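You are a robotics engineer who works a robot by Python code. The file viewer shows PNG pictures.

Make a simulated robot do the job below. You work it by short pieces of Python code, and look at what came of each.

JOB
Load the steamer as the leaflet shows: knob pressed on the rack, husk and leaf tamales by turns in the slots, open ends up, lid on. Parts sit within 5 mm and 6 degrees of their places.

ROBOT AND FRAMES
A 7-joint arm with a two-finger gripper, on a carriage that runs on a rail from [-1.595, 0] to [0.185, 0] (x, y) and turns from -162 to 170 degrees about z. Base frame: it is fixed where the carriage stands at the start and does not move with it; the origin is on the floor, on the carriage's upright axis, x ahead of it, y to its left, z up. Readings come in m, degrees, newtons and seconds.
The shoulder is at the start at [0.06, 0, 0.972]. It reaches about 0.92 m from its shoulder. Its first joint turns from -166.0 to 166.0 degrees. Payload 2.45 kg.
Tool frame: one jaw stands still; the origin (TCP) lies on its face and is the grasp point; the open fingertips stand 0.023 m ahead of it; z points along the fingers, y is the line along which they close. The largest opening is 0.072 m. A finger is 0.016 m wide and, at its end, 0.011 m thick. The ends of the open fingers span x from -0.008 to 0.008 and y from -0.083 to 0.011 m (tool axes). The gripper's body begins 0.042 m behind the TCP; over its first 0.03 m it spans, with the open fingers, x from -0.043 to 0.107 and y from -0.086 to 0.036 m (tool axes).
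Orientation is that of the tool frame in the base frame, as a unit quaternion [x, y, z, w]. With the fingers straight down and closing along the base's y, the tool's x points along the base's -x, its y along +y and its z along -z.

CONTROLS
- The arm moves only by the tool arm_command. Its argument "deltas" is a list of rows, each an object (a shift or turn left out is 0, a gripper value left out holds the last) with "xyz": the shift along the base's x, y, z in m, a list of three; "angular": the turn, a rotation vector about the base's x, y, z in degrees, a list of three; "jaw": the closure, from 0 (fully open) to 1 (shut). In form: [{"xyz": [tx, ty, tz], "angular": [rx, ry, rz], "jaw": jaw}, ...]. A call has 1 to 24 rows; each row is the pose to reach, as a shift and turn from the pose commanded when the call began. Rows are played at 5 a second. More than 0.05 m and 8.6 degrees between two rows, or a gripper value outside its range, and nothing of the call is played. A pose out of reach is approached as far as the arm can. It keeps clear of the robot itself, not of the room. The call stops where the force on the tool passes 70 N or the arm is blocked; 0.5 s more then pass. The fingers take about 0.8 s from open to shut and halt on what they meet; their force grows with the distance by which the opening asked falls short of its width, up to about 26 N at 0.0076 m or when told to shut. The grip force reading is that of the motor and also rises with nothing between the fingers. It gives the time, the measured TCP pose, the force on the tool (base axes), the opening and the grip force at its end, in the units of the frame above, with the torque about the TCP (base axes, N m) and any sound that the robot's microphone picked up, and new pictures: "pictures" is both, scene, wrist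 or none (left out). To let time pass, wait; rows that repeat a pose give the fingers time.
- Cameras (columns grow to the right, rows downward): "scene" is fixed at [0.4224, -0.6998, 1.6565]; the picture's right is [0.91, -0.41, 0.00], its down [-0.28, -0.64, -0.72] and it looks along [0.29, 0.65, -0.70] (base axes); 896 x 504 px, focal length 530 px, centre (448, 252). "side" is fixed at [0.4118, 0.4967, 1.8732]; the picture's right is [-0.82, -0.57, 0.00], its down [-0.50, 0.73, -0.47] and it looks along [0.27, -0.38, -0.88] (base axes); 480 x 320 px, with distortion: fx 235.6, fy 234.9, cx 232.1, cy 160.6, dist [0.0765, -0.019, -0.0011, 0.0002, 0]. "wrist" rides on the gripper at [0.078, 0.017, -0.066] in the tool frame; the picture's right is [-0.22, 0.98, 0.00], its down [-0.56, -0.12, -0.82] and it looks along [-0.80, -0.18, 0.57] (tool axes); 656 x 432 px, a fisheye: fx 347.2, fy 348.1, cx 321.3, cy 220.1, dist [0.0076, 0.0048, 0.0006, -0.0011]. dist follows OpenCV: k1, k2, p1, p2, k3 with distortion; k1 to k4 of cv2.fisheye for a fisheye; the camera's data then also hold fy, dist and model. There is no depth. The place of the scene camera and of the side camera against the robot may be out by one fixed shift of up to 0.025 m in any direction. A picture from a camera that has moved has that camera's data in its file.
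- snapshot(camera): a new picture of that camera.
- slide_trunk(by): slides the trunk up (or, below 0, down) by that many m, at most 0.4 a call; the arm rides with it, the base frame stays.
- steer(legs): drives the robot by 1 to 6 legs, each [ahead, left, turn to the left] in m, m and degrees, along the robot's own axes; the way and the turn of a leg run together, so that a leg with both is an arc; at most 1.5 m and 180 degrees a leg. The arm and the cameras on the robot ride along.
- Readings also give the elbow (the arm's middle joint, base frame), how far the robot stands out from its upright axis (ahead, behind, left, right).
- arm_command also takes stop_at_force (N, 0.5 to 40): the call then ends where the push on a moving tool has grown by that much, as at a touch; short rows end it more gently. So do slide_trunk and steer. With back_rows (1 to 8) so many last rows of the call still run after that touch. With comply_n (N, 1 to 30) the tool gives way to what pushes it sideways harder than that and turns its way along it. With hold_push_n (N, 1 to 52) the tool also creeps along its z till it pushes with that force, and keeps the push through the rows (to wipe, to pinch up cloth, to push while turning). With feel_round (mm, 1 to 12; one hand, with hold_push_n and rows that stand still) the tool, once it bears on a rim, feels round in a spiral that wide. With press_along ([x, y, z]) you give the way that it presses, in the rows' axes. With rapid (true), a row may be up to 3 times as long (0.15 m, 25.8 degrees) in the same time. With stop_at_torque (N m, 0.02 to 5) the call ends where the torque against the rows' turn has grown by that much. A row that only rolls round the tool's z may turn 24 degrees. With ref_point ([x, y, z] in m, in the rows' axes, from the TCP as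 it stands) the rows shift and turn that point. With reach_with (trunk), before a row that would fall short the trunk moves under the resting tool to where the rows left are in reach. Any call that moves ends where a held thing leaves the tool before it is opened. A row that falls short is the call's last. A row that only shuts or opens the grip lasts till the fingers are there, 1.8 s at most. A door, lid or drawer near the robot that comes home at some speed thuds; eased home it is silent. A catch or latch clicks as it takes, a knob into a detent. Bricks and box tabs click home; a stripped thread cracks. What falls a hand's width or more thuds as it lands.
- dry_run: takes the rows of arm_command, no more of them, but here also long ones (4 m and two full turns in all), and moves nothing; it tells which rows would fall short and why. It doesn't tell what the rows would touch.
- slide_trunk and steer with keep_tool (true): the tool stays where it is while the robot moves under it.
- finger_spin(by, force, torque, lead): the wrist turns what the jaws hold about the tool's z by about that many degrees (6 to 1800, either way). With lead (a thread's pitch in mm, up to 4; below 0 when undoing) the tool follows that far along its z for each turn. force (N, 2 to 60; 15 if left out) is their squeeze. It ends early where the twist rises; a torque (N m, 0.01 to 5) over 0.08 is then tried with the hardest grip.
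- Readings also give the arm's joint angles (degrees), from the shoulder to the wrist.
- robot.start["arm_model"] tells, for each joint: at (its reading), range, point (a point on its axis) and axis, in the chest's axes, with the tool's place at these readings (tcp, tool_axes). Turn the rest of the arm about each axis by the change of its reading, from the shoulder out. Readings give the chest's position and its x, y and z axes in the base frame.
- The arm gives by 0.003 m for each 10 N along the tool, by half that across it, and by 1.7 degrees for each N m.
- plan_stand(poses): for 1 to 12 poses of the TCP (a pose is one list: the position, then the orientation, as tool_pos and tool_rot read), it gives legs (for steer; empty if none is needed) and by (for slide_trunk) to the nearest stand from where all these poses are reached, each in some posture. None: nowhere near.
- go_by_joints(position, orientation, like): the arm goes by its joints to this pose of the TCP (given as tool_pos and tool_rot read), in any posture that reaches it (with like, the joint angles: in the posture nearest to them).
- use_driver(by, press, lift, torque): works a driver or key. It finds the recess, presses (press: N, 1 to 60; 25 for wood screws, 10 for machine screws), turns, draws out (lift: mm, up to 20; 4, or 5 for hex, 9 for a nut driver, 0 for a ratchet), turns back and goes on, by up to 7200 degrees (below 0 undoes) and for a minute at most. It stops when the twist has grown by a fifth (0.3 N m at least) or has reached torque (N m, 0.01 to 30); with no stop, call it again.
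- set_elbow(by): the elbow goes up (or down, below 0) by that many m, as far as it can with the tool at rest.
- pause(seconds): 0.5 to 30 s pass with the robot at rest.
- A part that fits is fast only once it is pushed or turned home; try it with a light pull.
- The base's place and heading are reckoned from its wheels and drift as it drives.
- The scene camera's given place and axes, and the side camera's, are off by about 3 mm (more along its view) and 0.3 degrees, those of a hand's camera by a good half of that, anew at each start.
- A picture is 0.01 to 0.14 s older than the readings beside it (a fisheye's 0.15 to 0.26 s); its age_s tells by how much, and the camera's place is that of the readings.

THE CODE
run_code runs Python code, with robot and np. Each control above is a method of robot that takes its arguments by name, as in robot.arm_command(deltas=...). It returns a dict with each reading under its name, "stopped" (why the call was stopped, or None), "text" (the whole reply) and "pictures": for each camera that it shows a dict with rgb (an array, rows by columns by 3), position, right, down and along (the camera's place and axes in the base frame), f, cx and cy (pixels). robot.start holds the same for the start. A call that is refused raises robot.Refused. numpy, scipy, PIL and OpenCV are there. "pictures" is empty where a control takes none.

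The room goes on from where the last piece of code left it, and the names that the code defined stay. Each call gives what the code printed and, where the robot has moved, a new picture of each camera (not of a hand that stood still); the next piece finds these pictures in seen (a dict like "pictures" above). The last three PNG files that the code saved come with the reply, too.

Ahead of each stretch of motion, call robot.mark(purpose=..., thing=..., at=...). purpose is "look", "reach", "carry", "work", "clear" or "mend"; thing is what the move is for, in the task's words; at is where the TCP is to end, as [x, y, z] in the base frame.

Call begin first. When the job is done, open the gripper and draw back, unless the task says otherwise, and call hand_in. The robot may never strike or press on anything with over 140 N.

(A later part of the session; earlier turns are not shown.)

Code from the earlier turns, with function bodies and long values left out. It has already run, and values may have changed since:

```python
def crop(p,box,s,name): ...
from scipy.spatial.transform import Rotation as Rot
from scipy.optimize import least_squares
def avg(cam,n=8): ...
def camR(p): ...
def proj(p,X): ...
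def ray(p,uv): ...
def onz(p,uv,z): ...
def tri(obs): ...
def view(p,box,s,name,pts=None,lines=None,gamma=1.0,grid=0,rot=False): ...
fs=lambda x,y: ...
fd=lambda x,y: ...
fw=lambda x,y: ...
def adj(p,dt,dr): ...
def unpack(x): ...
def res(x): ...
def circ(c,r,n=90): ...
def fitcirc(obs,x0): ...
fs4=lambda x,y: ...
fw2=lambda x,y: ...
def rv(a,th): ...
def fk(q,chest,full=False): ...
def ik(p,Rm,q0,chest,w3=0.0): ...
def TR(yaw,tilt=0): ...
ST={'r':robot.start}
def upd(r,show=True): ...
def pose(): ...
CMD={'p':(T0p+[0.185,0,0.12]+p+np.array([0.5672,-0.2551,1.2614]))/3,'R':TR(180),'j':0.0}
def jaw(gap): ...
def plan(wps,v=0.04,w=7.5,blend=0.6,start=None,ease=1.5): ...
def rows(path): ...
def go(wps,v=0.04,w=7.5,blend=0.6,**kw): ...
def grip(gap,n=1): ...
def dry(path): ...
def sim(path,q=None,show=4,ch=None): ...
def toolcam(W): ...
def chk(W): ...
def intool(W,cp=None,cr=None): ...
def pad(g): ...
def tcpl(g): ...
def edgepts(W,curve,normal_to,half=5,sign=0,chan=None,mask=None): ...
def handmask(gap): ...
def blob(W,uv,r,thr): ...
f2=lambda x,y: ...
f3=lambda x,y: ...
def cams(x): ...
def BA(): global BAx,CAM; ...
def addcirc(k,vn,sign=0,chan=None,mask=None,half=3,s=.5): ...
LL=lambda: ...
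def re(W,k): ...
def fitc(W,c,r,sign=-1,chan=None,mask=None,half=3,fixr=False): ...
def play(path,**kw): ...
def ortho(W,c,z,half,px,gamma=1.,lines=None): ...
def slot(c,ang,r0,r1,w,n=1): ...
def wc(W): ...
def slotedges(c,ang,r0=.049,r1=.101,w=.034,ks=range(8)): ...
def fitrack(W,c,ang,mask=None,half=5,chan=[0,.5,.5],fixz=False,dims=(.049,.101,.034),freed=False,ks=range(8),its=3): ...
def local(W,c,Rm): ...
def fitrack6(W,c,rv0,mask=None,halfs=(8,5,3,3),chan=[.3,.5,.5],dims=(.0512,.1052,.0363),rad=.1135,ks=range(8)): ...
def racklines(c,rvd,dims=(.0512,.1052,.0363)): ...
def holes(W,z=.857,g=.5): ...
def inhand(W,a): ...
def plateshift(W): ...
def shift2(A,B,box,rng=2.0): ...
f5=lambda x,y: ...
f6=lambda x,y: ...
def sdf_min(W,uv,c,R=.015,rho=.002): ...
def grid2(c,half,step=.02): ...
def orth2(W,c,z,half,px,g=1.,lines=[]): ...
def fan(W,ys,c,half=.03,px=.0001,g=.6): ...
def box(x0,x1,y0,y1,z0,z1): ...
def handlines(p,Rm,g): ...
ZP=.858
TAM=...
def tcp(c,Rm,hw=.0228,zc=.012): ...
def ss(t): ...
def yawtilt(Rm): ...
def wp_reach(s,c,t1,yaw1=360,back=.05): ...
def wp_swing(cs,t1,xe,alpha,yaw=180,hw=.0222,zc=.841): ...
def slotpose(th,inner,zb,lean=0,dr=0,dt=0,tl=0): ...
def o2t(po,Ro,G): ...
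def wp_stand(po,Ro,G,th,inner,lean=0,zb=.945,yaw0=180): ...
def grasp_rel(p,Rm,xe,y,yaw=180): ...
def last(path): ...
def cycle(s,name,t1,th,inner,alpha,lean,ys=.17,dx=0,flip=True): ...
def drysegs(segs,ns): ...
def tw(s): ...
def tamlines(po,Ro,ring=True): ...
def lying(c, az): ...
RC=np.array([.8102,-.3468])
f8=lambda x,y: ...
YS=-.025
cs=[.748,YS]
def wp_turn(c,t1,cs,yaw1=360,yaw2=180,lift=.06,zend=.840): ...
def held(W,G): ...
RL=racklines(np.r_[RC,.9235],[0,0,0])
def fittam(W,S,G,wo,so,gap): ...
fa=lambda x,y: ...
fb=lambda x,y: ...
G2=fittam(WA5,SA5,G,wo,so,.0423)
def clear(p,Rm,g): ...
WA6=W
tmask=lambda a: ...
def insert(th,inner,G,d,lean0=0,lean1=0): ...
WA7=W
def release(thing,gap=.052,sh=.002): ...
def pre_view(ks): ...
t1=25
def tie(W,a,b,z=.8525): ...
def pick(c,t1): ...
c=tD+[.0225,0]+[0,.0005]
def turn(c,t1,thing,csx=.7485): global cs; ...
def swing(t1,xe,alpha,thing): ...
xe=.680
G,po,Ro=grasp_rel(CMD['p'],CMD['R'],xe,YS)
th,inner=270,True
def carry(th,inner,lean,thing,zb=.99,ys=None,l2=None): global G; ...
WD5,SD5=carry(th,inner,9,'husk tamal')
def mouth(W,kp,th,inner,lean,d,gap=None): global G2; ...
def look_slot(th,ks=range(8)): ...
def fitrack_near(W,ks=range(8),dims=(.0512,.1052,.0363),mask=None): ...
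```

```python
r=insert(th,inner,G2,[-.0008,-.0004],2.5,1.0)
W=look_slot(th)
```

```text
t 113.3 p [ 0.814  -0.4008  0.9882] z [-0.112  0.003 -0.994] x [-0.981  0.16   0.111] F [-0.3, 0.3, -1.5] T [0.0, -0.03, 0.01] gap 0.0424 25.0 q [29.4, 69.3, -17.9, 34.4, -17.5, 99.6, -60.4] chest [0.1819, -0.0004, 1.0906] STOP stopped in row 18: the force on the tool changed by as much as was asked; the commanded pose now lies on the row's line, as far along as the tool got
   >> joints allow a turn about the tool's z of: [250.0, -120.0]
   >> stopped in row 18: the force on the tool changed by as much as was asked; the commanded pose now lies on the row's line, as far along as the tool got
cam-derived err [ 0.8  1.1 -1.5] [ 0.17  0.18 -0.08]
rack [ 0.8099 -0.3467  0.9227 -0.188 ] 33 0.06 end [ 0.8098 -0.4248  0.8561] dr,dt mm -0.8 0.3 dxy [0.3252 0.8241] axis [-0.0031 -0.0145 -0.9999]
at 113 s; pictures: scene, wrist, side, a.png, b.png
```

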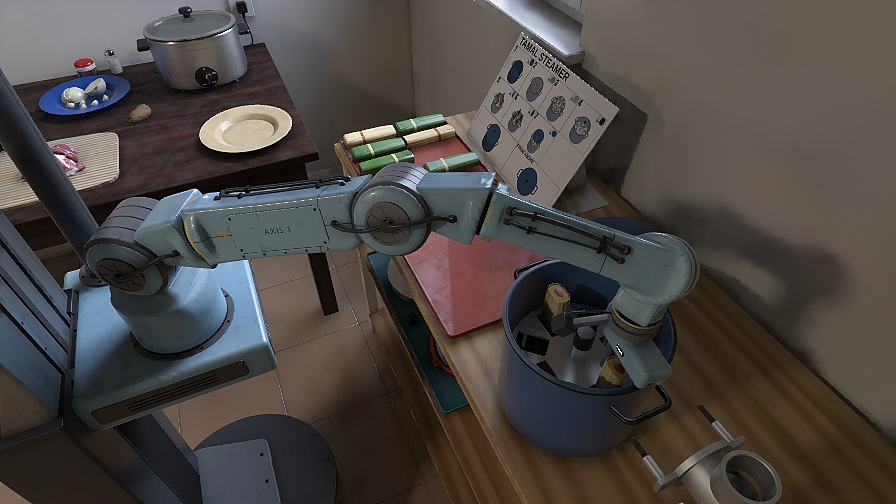

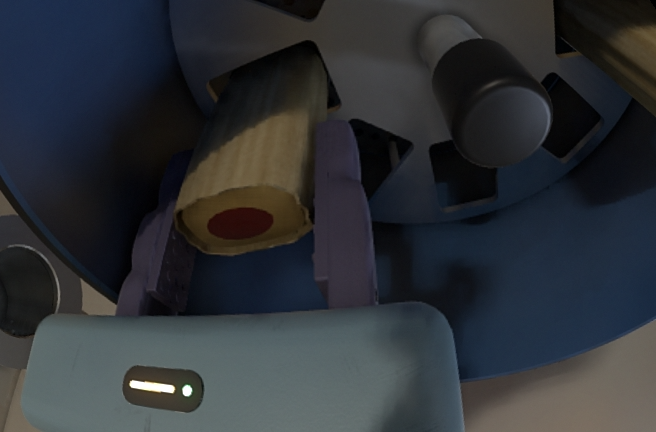

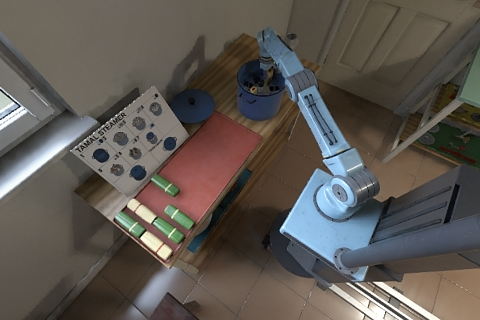

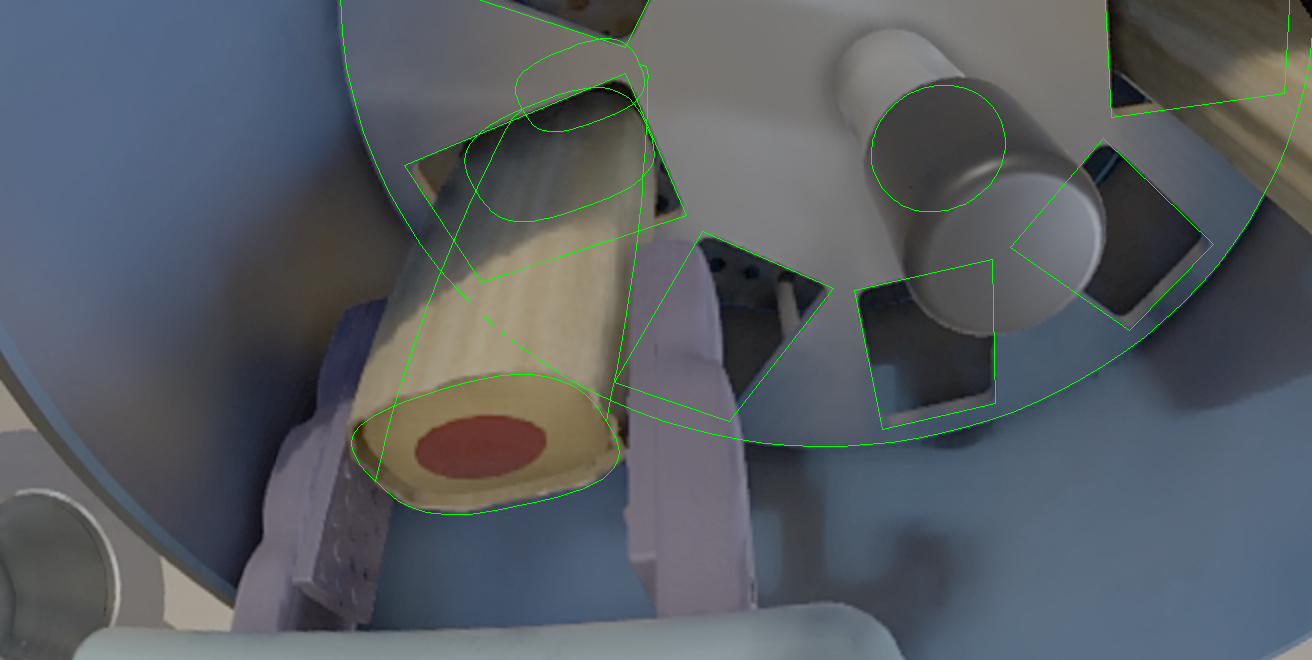

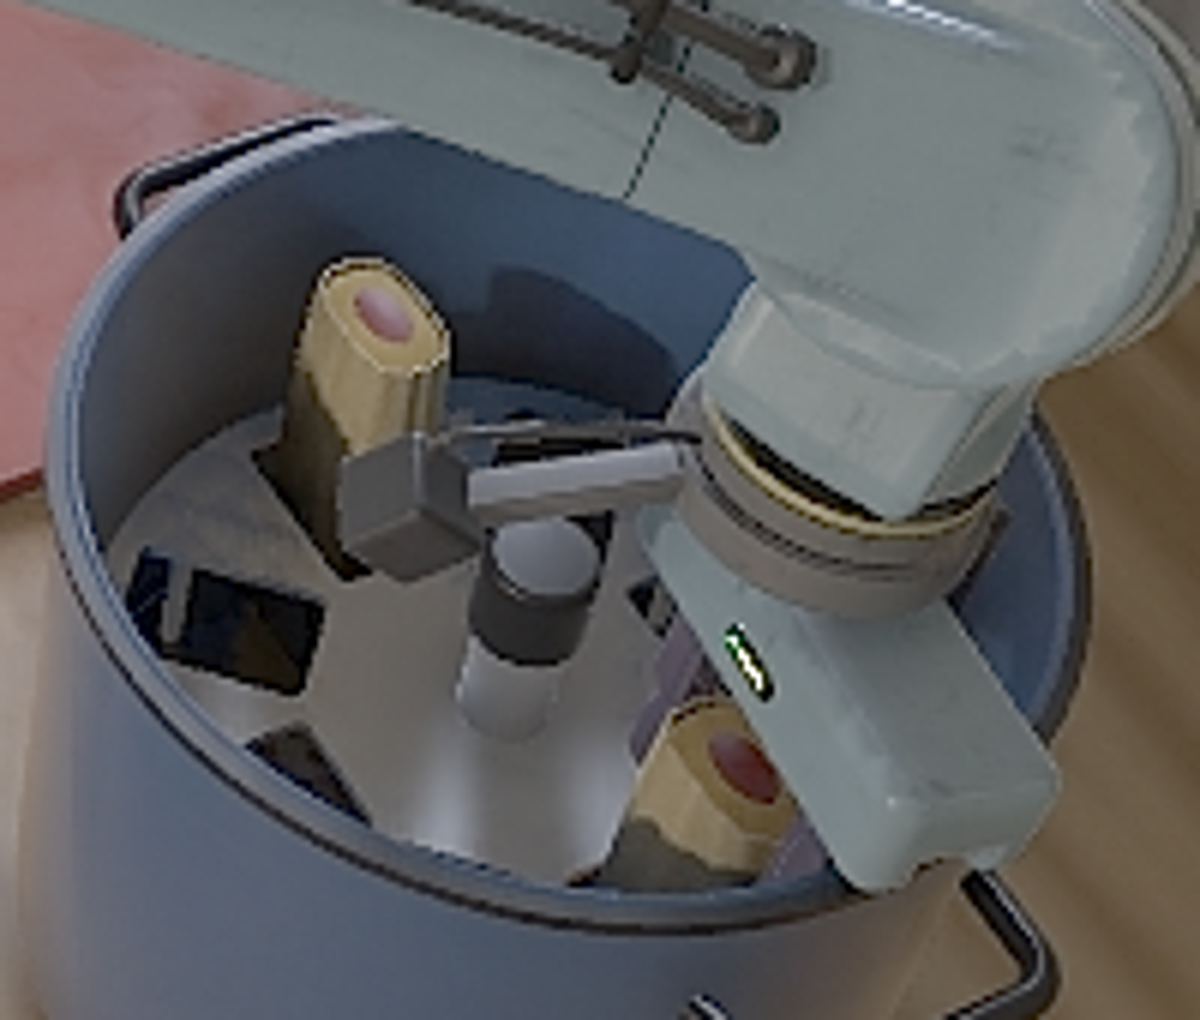

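```python
DONE=[90]
def after(W):
    view(wc(W),(0,0,656,330),2,'c.png',lines=[tamlines(*slotpose(t,False,.857))[-1] for t in DONE]+RL,gamma=.5)
def reach(k,t,thing):
    global c,t1
    c=np.array(TAM[k]); t1=t
    robot.mark(purpose='reach',thing=thing,at=[float(a) for a in tcp([*c,.84],TR(0,t1))])
    for v,e in((.04,1.2),(.045,1.),(.049,.8)):
        pa=plan(wp_reach(CMD,c,t1,back=.04),v=v,w=8.5,ease=e)
        if len(pa)<=24: break
    print(len(pa)); play(pa); return pre_view(k)
WD8=release('husk tamal',.0465,.0008); DONE.append(270); after(WD8)
TAM['G']=(.7475,.542)
WG1,S=reach('G',15,'husk tamal')
```

```text
t 113.9 p [ 0.8156 -0.3995  0.9871] z [-0.108  0.003 -0.994] x [-0.981  0.16   0.107] F [-1.4, 5.2, -0.8] T [-0.14, -0.03, -0.09] gap 0.0441 0.1 q [29.2, 69.1, -17.9, 35.0, -17.2, 98.9, -60.0] chest [0.1817, 0.0, 1.0906]  
   >> joints allow a turn about the tool's z of: [250.0, -120.0]
   err mm [ 0.2  2.  -1.2] deg [ 0.1  -0.06 -0.09]
t 115.2 p [ 0.8146 -0.3994  1.0498] z [-0.11   0.001 -0.994] x [-0.981  0.158  0.109] F [0.8, -0.1, -0.5] T [0.01, 0.05, -0.02] gap 0.0465 0.0 q [30.1, 68.1, -19.4, 26.0, -22.8, 112.7, -66.2] chest [0.1819, -0.0004, 1.0906]  
   >> joints allow a turn about the tool's z of: [250.0, -110.0]
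   err mm [-0.9  1.4 -0.9] deg [-0.    0.07  0.03]
cam-derived err [-0.1  2.6 -1.2] [-0.01  0.08 -0.02]
24
t 120.4 p [0.7406 0.5141 0.8941] z [ 0.258  0.004 -0.966] x [0.966 0.001 0.258] F [-0.4, 0.2, -0.1] T [0.02, 0.02, 0.03] gap 0.0542 0.0 q [-40.9, 68.8, 19.1, 54.6, -53.3, 61.5, -128.6] chest [0.1814, 0.0, 1.0904]  
   >> joints allow a turn about the tool's z of: [350.0, -40.0]
   err mm [-0.7 -0.7 -1.1] deg [0.21 0.07 0.14]
cam-derived err [ 1.8  0.5 -0.7] [0.16 0.15 0.01]
at 120 s; pictures: scene, wrist, side, c.png, a.png, b.png
```

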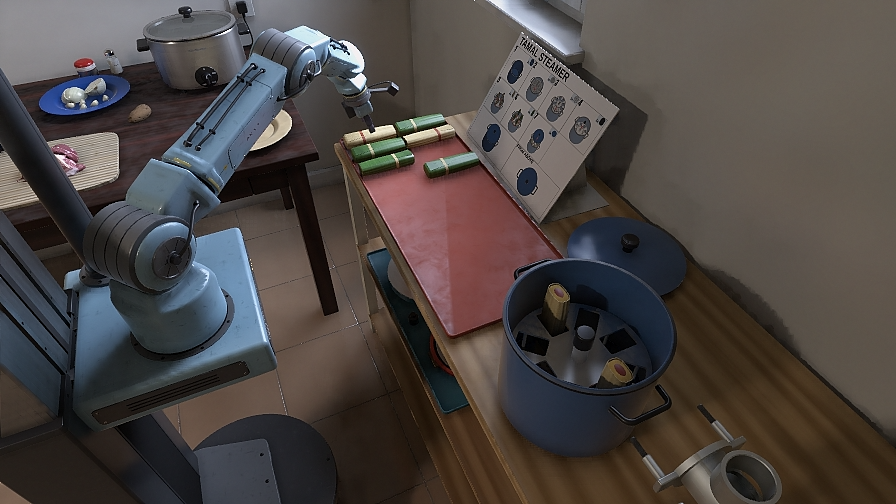

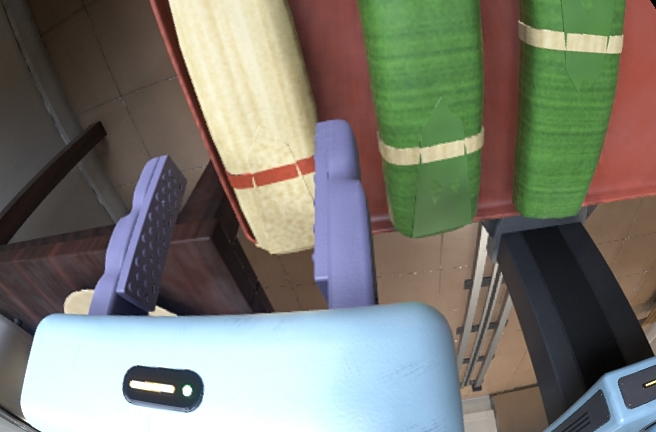

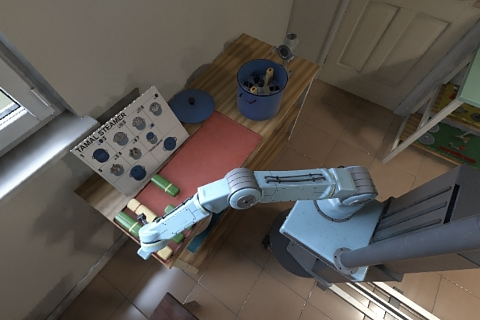

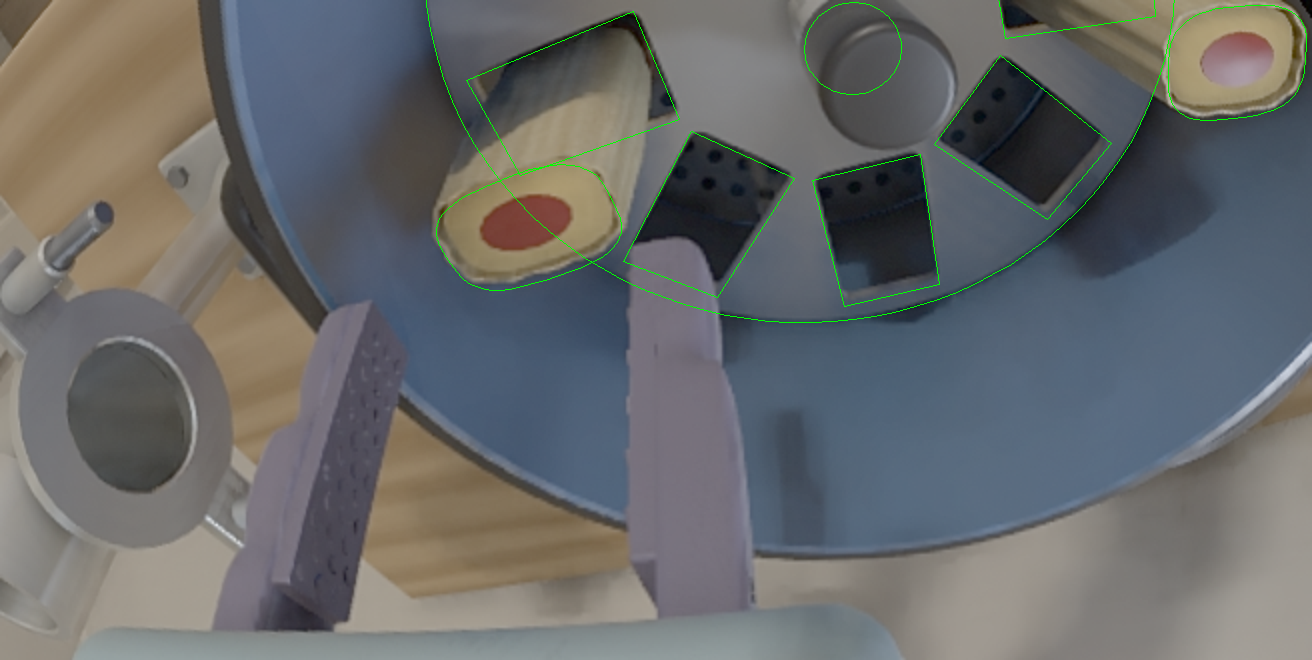

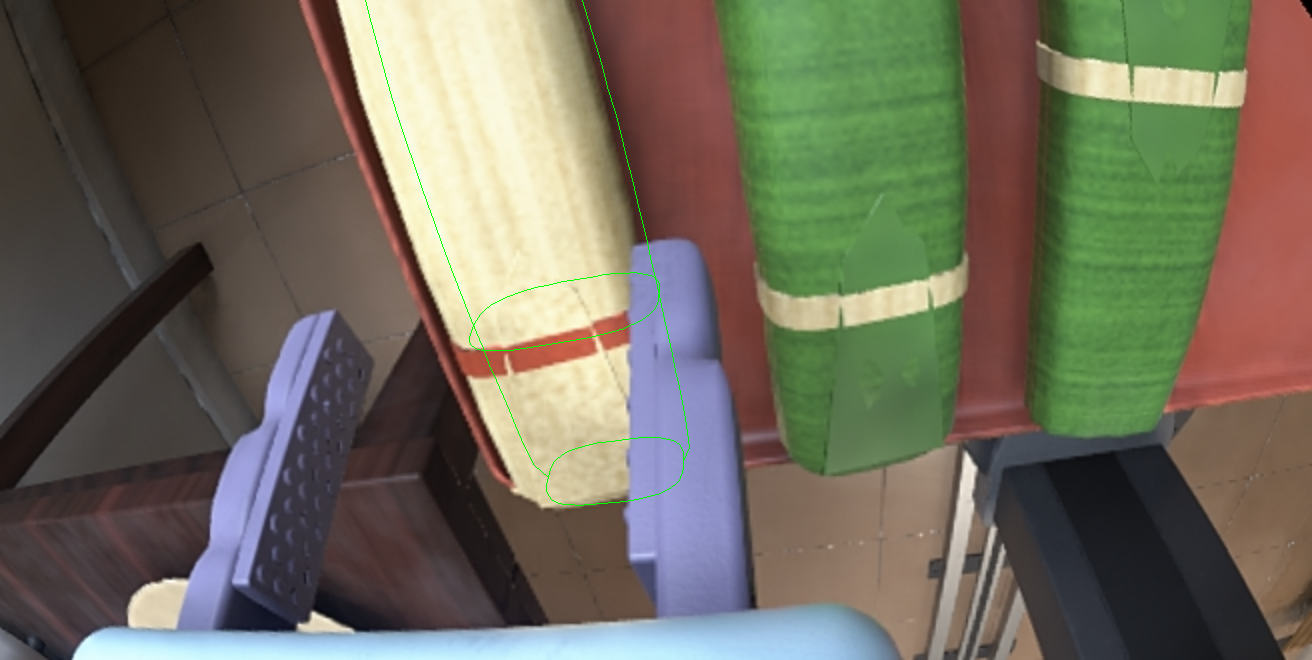

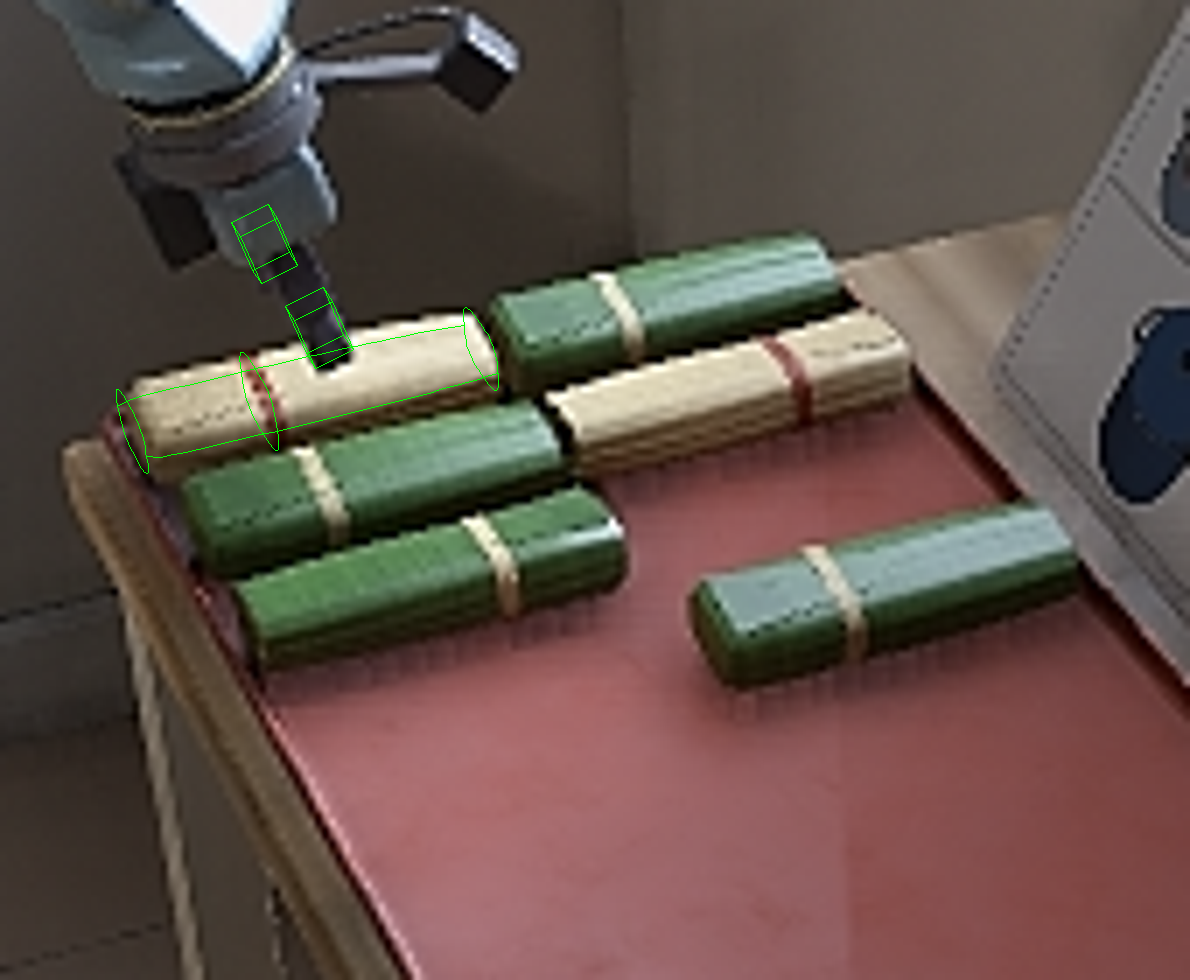

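```python
Wc=wc(WG1)
print('rim outer',onz(Wc,np.array([f3(300,0),f3(356,156),f3(420,318),f3(494,472)]),.8305)[:,:2].T)
print('left',onz(Wc,np.array([f3(338,0),f3(362,100),f3(405,230),f3(453,348)]),.842)[:,:2].T)
print('right',onz(Wc,np.array([f3(571,0),f3(604,110),f3(632,230)]),.8375)[:,:2].T)
tG=tie(WG1,(508,361),(597,337)); tE=tie(WG1,(841,309),(930,291)); tC=tie(WG1,(1132,81),(1216,88))
print('pot',fitc(re(S,'S'),[.8094,-.3439,1.0216],.1178,1,[.6,.4,0]))
view(WG1,(130,0,330,270),4,'a.png',gamma=.6)
```

```text
rim outer [[0.8136 0.7741 0.7287 0.6739]
 [0.5811 0.5813 0.5819 0.5806]]
left [[0.8092 0.7874 0.7566 0.7245]
 [0.5664 0.5688 0.5702 0.5703]]
right [[0.7945 0.7709 0.7436]
 [0.5224 0.5214 0.5217]]
tie [0.7258 0.5426 0.8525] w 0.0214
tie [0.7264 0.4705 0.8525] w 0.0194
tie [0.7701 0.4057 0.8525] w 0.0221
pot (array([ 0.8099, -0.3438,  1.0216]), np.float64(0.1181213603388702), 160, np.float64(0.2889883341022359))
at 120 s; pictures: a.png
```

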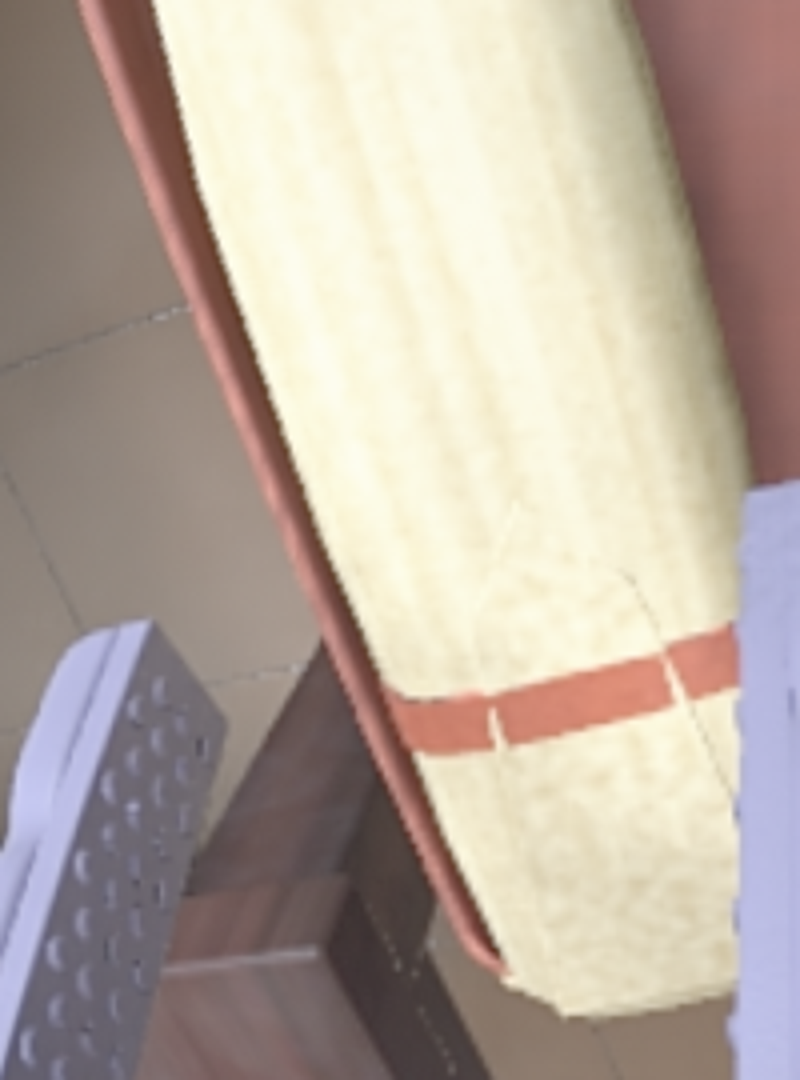

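```python
ZC=.840
def pick(c,t1,zc=.840):
    global ZC
    ZC=zc; Rp=TR(0,t1)
    go([(tcp([*c,.864],Rp,.0272),Rp),(tcp([*c,zc+.003],Rp,.026),),(tcp([*c,zc],Rp,.0233),)],v=.02,blend=.25)
    assert np.linalg.norm(ST['r']['wrist_force'])<2.5
    grip(0); assert .043<ST['r']['finger_gap']<.048
    W=avg('wrist',6); chk(W); view(wc(W),(0,0,656,330),2,'a.png',lines=tamlines(*lying(c,180))); return W
def wp_turn(c,t1,cs,yaw1=360,yaw2=180,lift=.06,zend=.840):
    out=[]; c=np.array([*c,ZC]); cs=np.array([*cs,zend+ZC-.84])
    out.append((tcp(c+[0,0,.048],TR(yaw1,t1)),TR(yaw1,t1)))
    for u in np.linspace(0,1,13)[1:]:
        p=c+(cs-c)*np.sin(np.pi/2*u); p[2]=cs[2]+np.interp(u,[0,.12,.5,1],[.048,lift,lift,.018]); Rm=TR(yaw1+(yaw2-yaw1)*u,t1); out.append((tcp(p,Rm),Rm))
    out.append((tcp(cs,Rm),Rm)); return out
def wp_swing(cs,t1,xe,alpha,yaw=180,hw=.0222,zc=.841):
    out=[]; t2=-(90-alpha) if yaw==180 else 90-alpha; a=np.array([*cs,ZC]); b=np.array([xe+.024,cs[1],zc])
    out.append((tcp(a+[0,0,.002],TR(yaw,t1),.027),TR(yaw,t1),.057))
    for u in np.linspace(0,1,11)[1:]:
        Rm=TR(yaw,t1+(t2-t1)*u); p=a+(b-a)*ss(u/.7)+[0,0,.003*(1-u)]; out.append((tcp(p,Rm,.027 if u<.95 else hw),Rm,.057))
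    return out
TAM['E']=(tE[0]+.0215,tE[1]+.001); TAM['C']=(tC[0]-.0235,tC[1])
c=np.array([.7472,.543]); t1=8
WG2=pick(c,t1,.8452)
```

```text
t 121.9 p [0.745  0.5193 0.8576] z [ 0.144  0.01  -0.99 ] x [0.99  0.003 0.144] F [-0.7, -3.3, 5.3] T [0.24, 0.08, 0.08] gap 0.0557 0.0 q [-40.0, 76.1, 22.0, 44.2, -50.6, 68.3, -138.1] chest [0.1811, -0.0002, 1.0904]  
   >> joints allow a turn about the tool's z of: [340.0, -30.0]
   err mm [-0.5 -0.4  0.5] deg [ 0.56 -0.26  0.27]
Traceback (most recent call last):
  File "code55", line 24, in <module>
    WG2=pick(c,t1,.8452)
  File "code55", line 7, in pick
    assert np.linalg.norm(ST['r']['wrist_force'])<2.5
           ^^^^^^^^^^^^^^^^^^^^^^^^^^^^^^^^^^^^^^^^^^
AssertionError
at 122 s; pictures: scene, wrist, side
```

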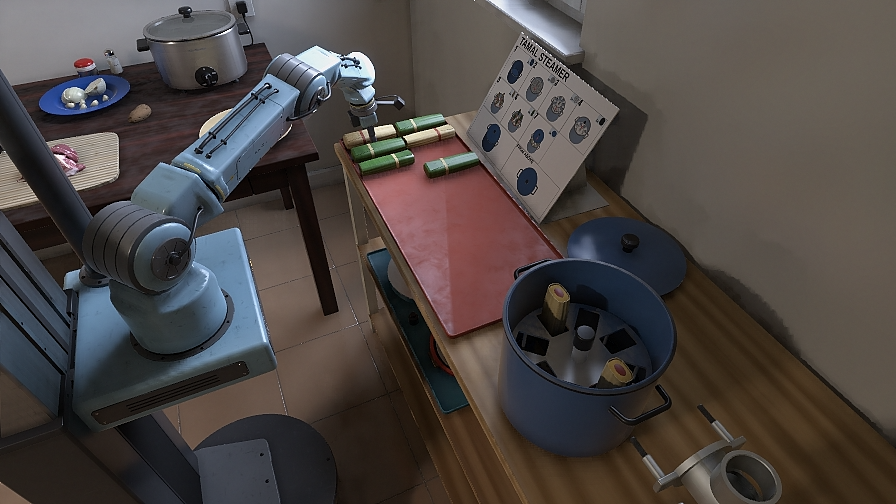

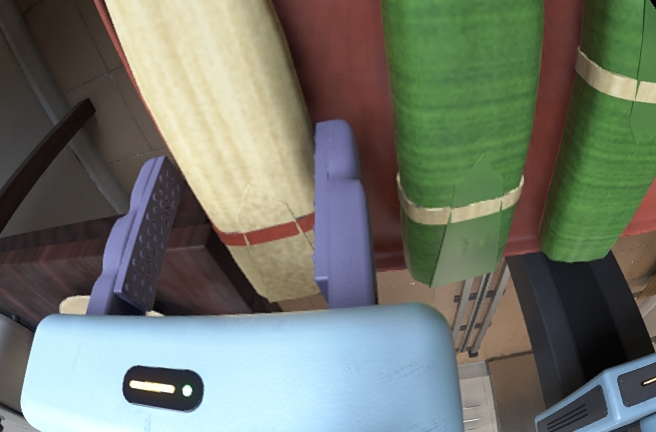

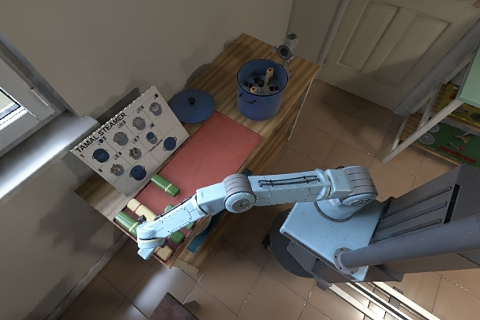

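```python
ZC=.8472; Rp=TR(0,t1)
play([(tcp([*c,ZC],Rp,.0233),Rp,jaw(.056)),(tcp([*c,ZC],Rp,.0233),Rp,1.)])
W=avg('wrist',6); chk(W); WG2=W; view(wc(W),(0,0,656,330),2,'a.png',lines=tamlines(*lying(c,180)))
```

```text
t 123.1 p [0.744  0.5193 0.8585] z [ 0.142 -0.    -0.99 ] x [ 0.99  -0.004  0.142] F [0.4, 1.2, 0.4] T [-0.04, 0.02, -0.04] gap 0.0452 25.7 q [-40.4, 76.3, 21.7, 43.5, -50.6, 69.4, -138.3] chest [0.1815, 0.0002, 1.0903]  
   >> joints allow a turn about the tool's z of: [340.0, -30.0]
   err mm [-1.5 -0.4 -0.6] deg [ 0.02 -0.14 -0.23]
cam-derived err [ 0.8  1.  -0.8] [ 0.12 -0.13 -0.09]
at 123 s; pictures: scene, wrist, side, a.png
```

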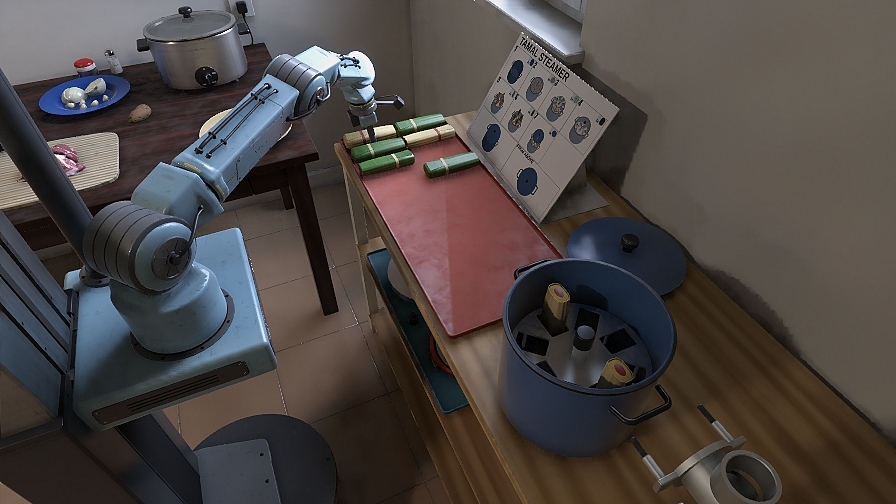

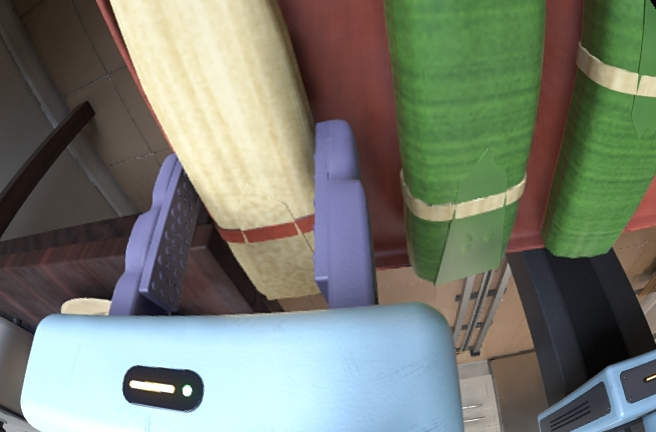

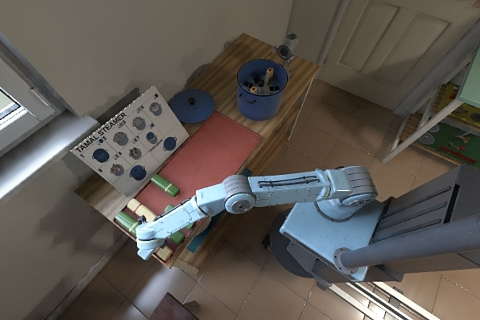

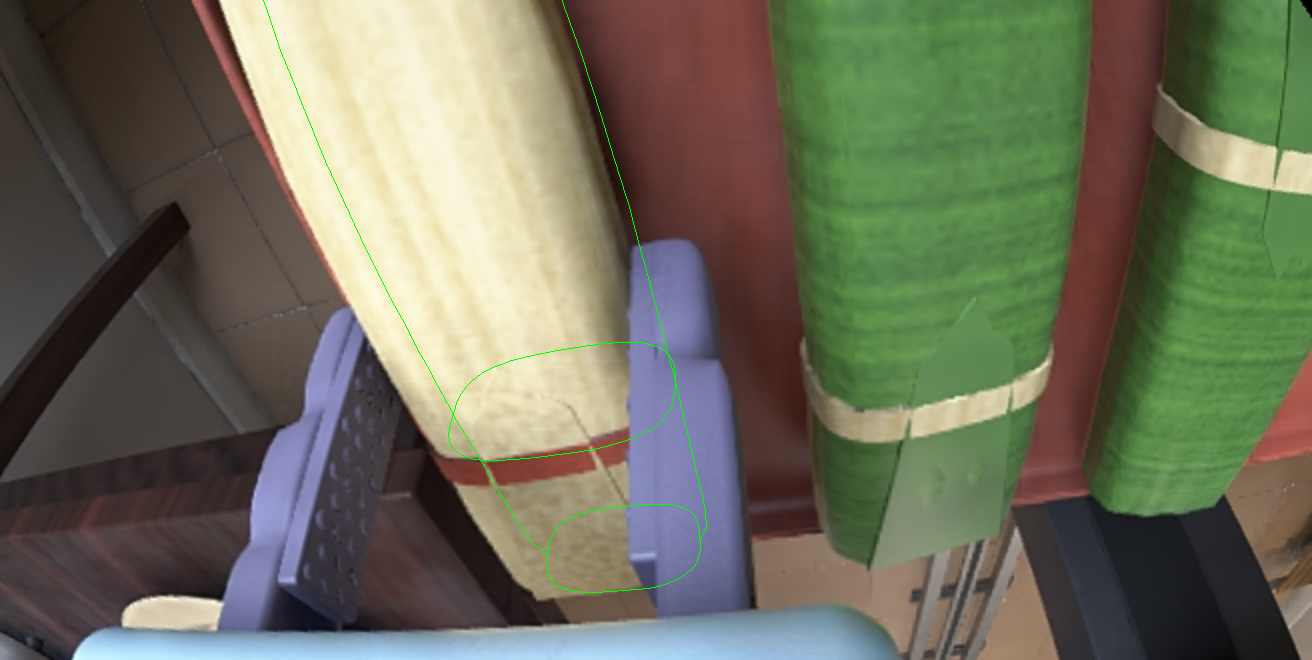

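```python
WG3=turn(c,t1,'husk tamal',.748)
```

```text
24
t 128.3 p [ 0.7486 -0.0042  0.8577] z [-0.144 -0.    -0.99 ] x [-0.99  -0.006  0.144] F [0.5, 0.6, -1.2] T [0.03, 0.0, 0.02] gap 0.0452 25.9 q [-6.5, 53.4, -10.0, 99.0, 2.2, 43.1, -22.7] chest [0.1823, -0.0002, 1.0913]  
   >> joints allow a turn about the tool's z of: [300.0, -190.0]
   err mm [-1.1 -2.  -2.2] deg [0.02 0.26 0.34]
cam-derived err [-0.9  1.5 -2.1] [0.08 0.3  0.24]
at 128 s; pictures: scene, wrist, side, a.png, b.png
```

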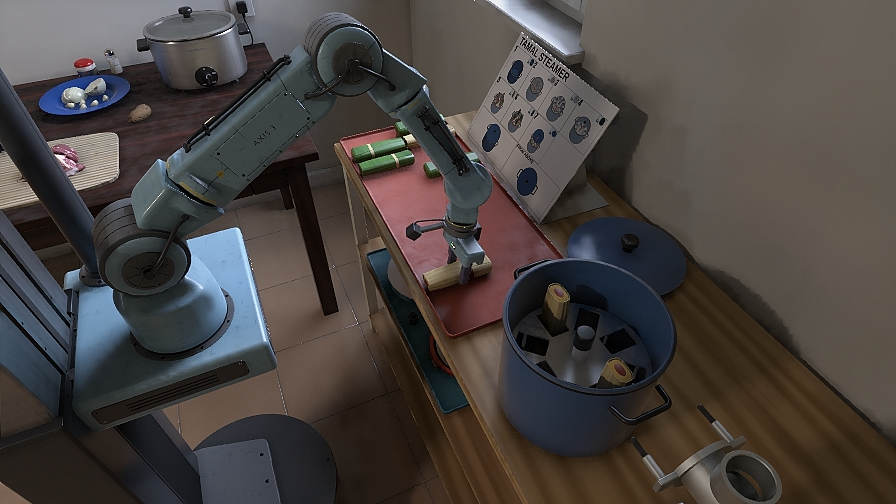

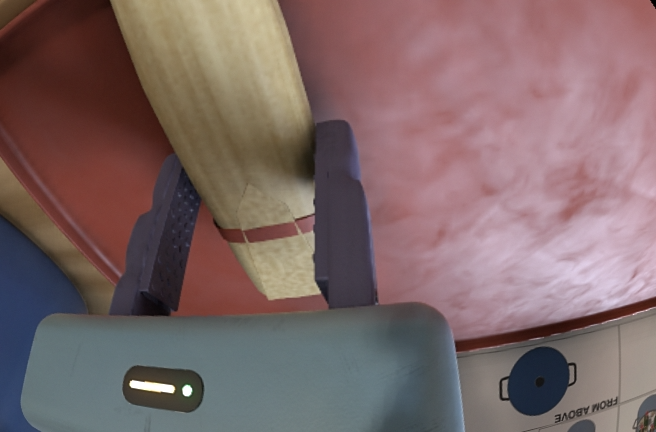

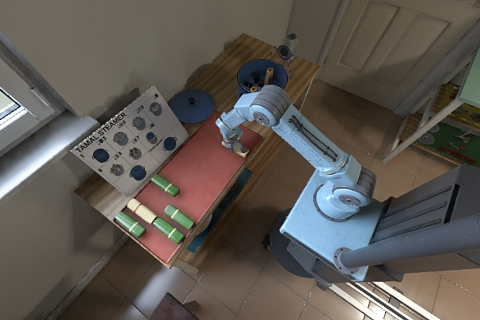

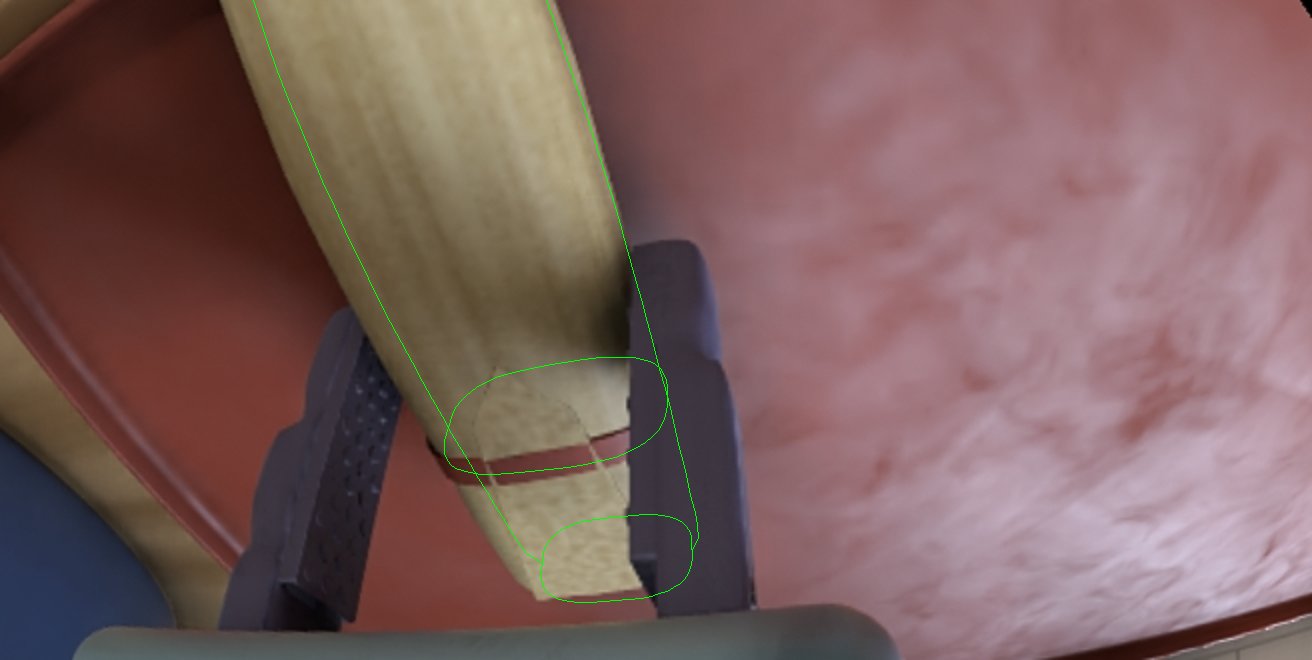

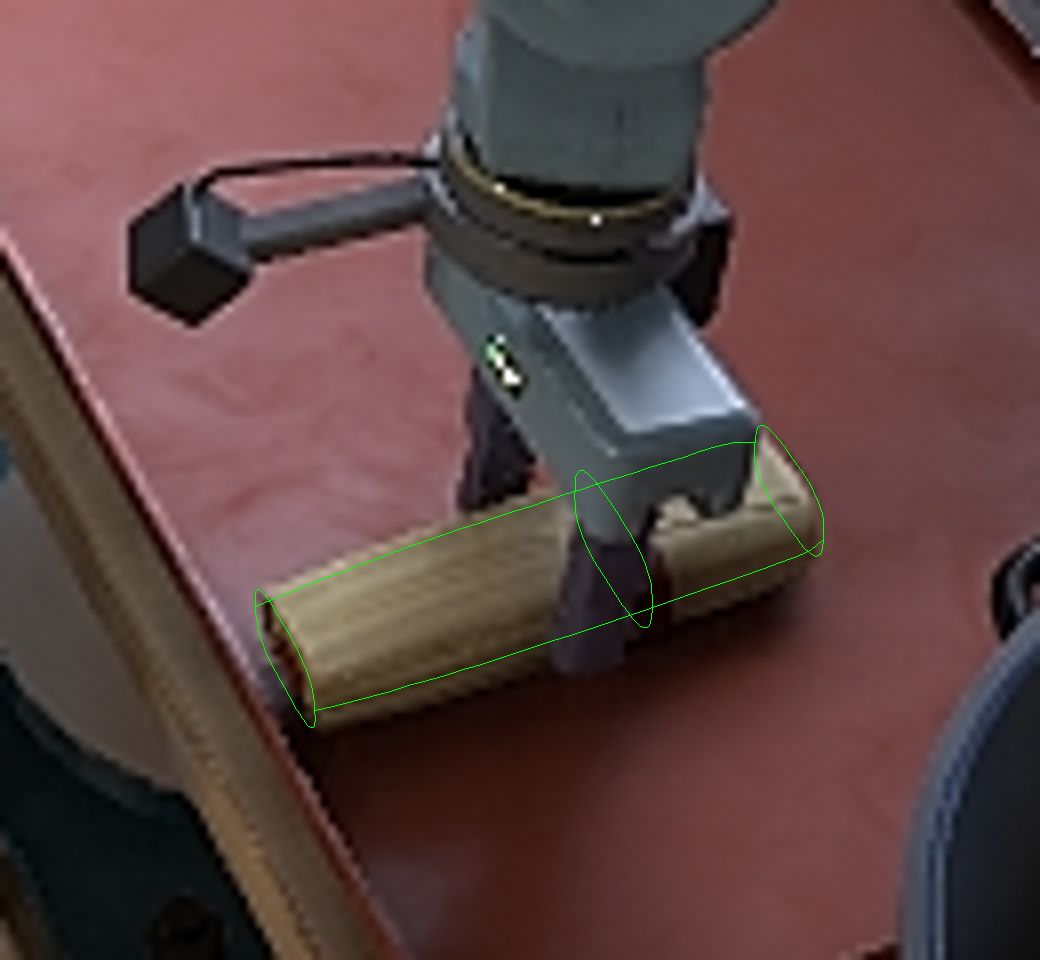

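```python
def rolled(G,gap=.0424):
    Q=Rot.from_rotvec(np.radians([1.5,0,-9])).as_matrix(); pv=np.array([0,-gap/2,.018]); g=G[0].copy(); g[1]=-gap/2
    return (pv+Q@(g-pv)+[-.0013,-.0015,-.0013],Q@G[1])
def trial(th,inner,leans,lm,lf,ys=None):
    G,po,Ro=grasp_rel(CMD['p'],CMD['R'],xe,YS if ys is None else ys); Gr=rolled(G)
    print('clear',clear(*o2t(*slotpose(th,inner,ZP,lf),Gr),.0424))
    for lean in leans:
        pa=plan(wp_stand(po,Ro,G,th,inner,lean)[:-1]+[o2t(*slotpose(th,inner,.99,lean*.7),G),o2t(*slotpose(th,inner,.93,lm),Gr),o2t(*slotpose(th,inner,ZP,lf),Gr)],v=.038,w=7.5,blend=.25); o=sim(pa,show=0); print(lean,o[-14:,3].round(0),o[:,6].min().round(0),o[:,7].max().round(1),end=' '); dry(pa)
xe=.6785; S=swing(t1,xe,10,'husk tamal'); th,inner=0,True
trial(th,inner,(5,7,9),2.5,1.5)
```

```text
t 128.8 p [ 0.7484 -0.0039  0.8579] z [-0.144 -0.001 -0.99 ] x [-0.99  -0.008  0.144] F [-0.4, -0.4, 0.6] T [0.0, 0.02, -0.01] gap 0.0572 0.0 q [-6.6, 53.4, -9.9, 99.0, 2.2, 43.1, -22.7] chest [0.1821, -0.0001, 1.0913]  
   >> joints allow a turn about the tool's z of: [300.0, -200.0]
   err mm [-1.3 -1.7 -1.2] deg [0.03 0.26 0.46]
t 131.8 p [ 0.6896 -0.0028  0.8424] z [ 0.984  0.002 -0.179] x [-0.179  0.001 -0.984] F [0.3, 0.6, 0.0] T [0.0, 0.0, 0.04] gap 0.0572 0.1 q [22.5, 76.7, 20.5, 137.4, 37.6, -135.9, 23.8] chest [0.1815, -0.0007, 1.0909]  
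   >> joints allow a turn about the tool's z of: [240.0, -290.0]
   err mm [-0.1  0.   0. ] deg [0.09 0.3  0.07]
clear (np.float64(6.1), np.float64(4.8))
5 [74. 73. 72. 70. 66. 60. 52. 42. 40. 43. 46. 48. 49. 49.] -144.0 0.0 every row is in reach
7 [75. 75. 73. 72. 68. 63. 56. 47. 45. 46. 46. 48. 49. 49.] -141.0 0.0 every row is in reach
9 [76. 76. 75. 74. 71. 66. 60. 52. 49. 49. 47. 48. 49. 49.] -139.0 0.0 every row is in reach
at 132 s; pictures: scene, wrist, side, b.png
```

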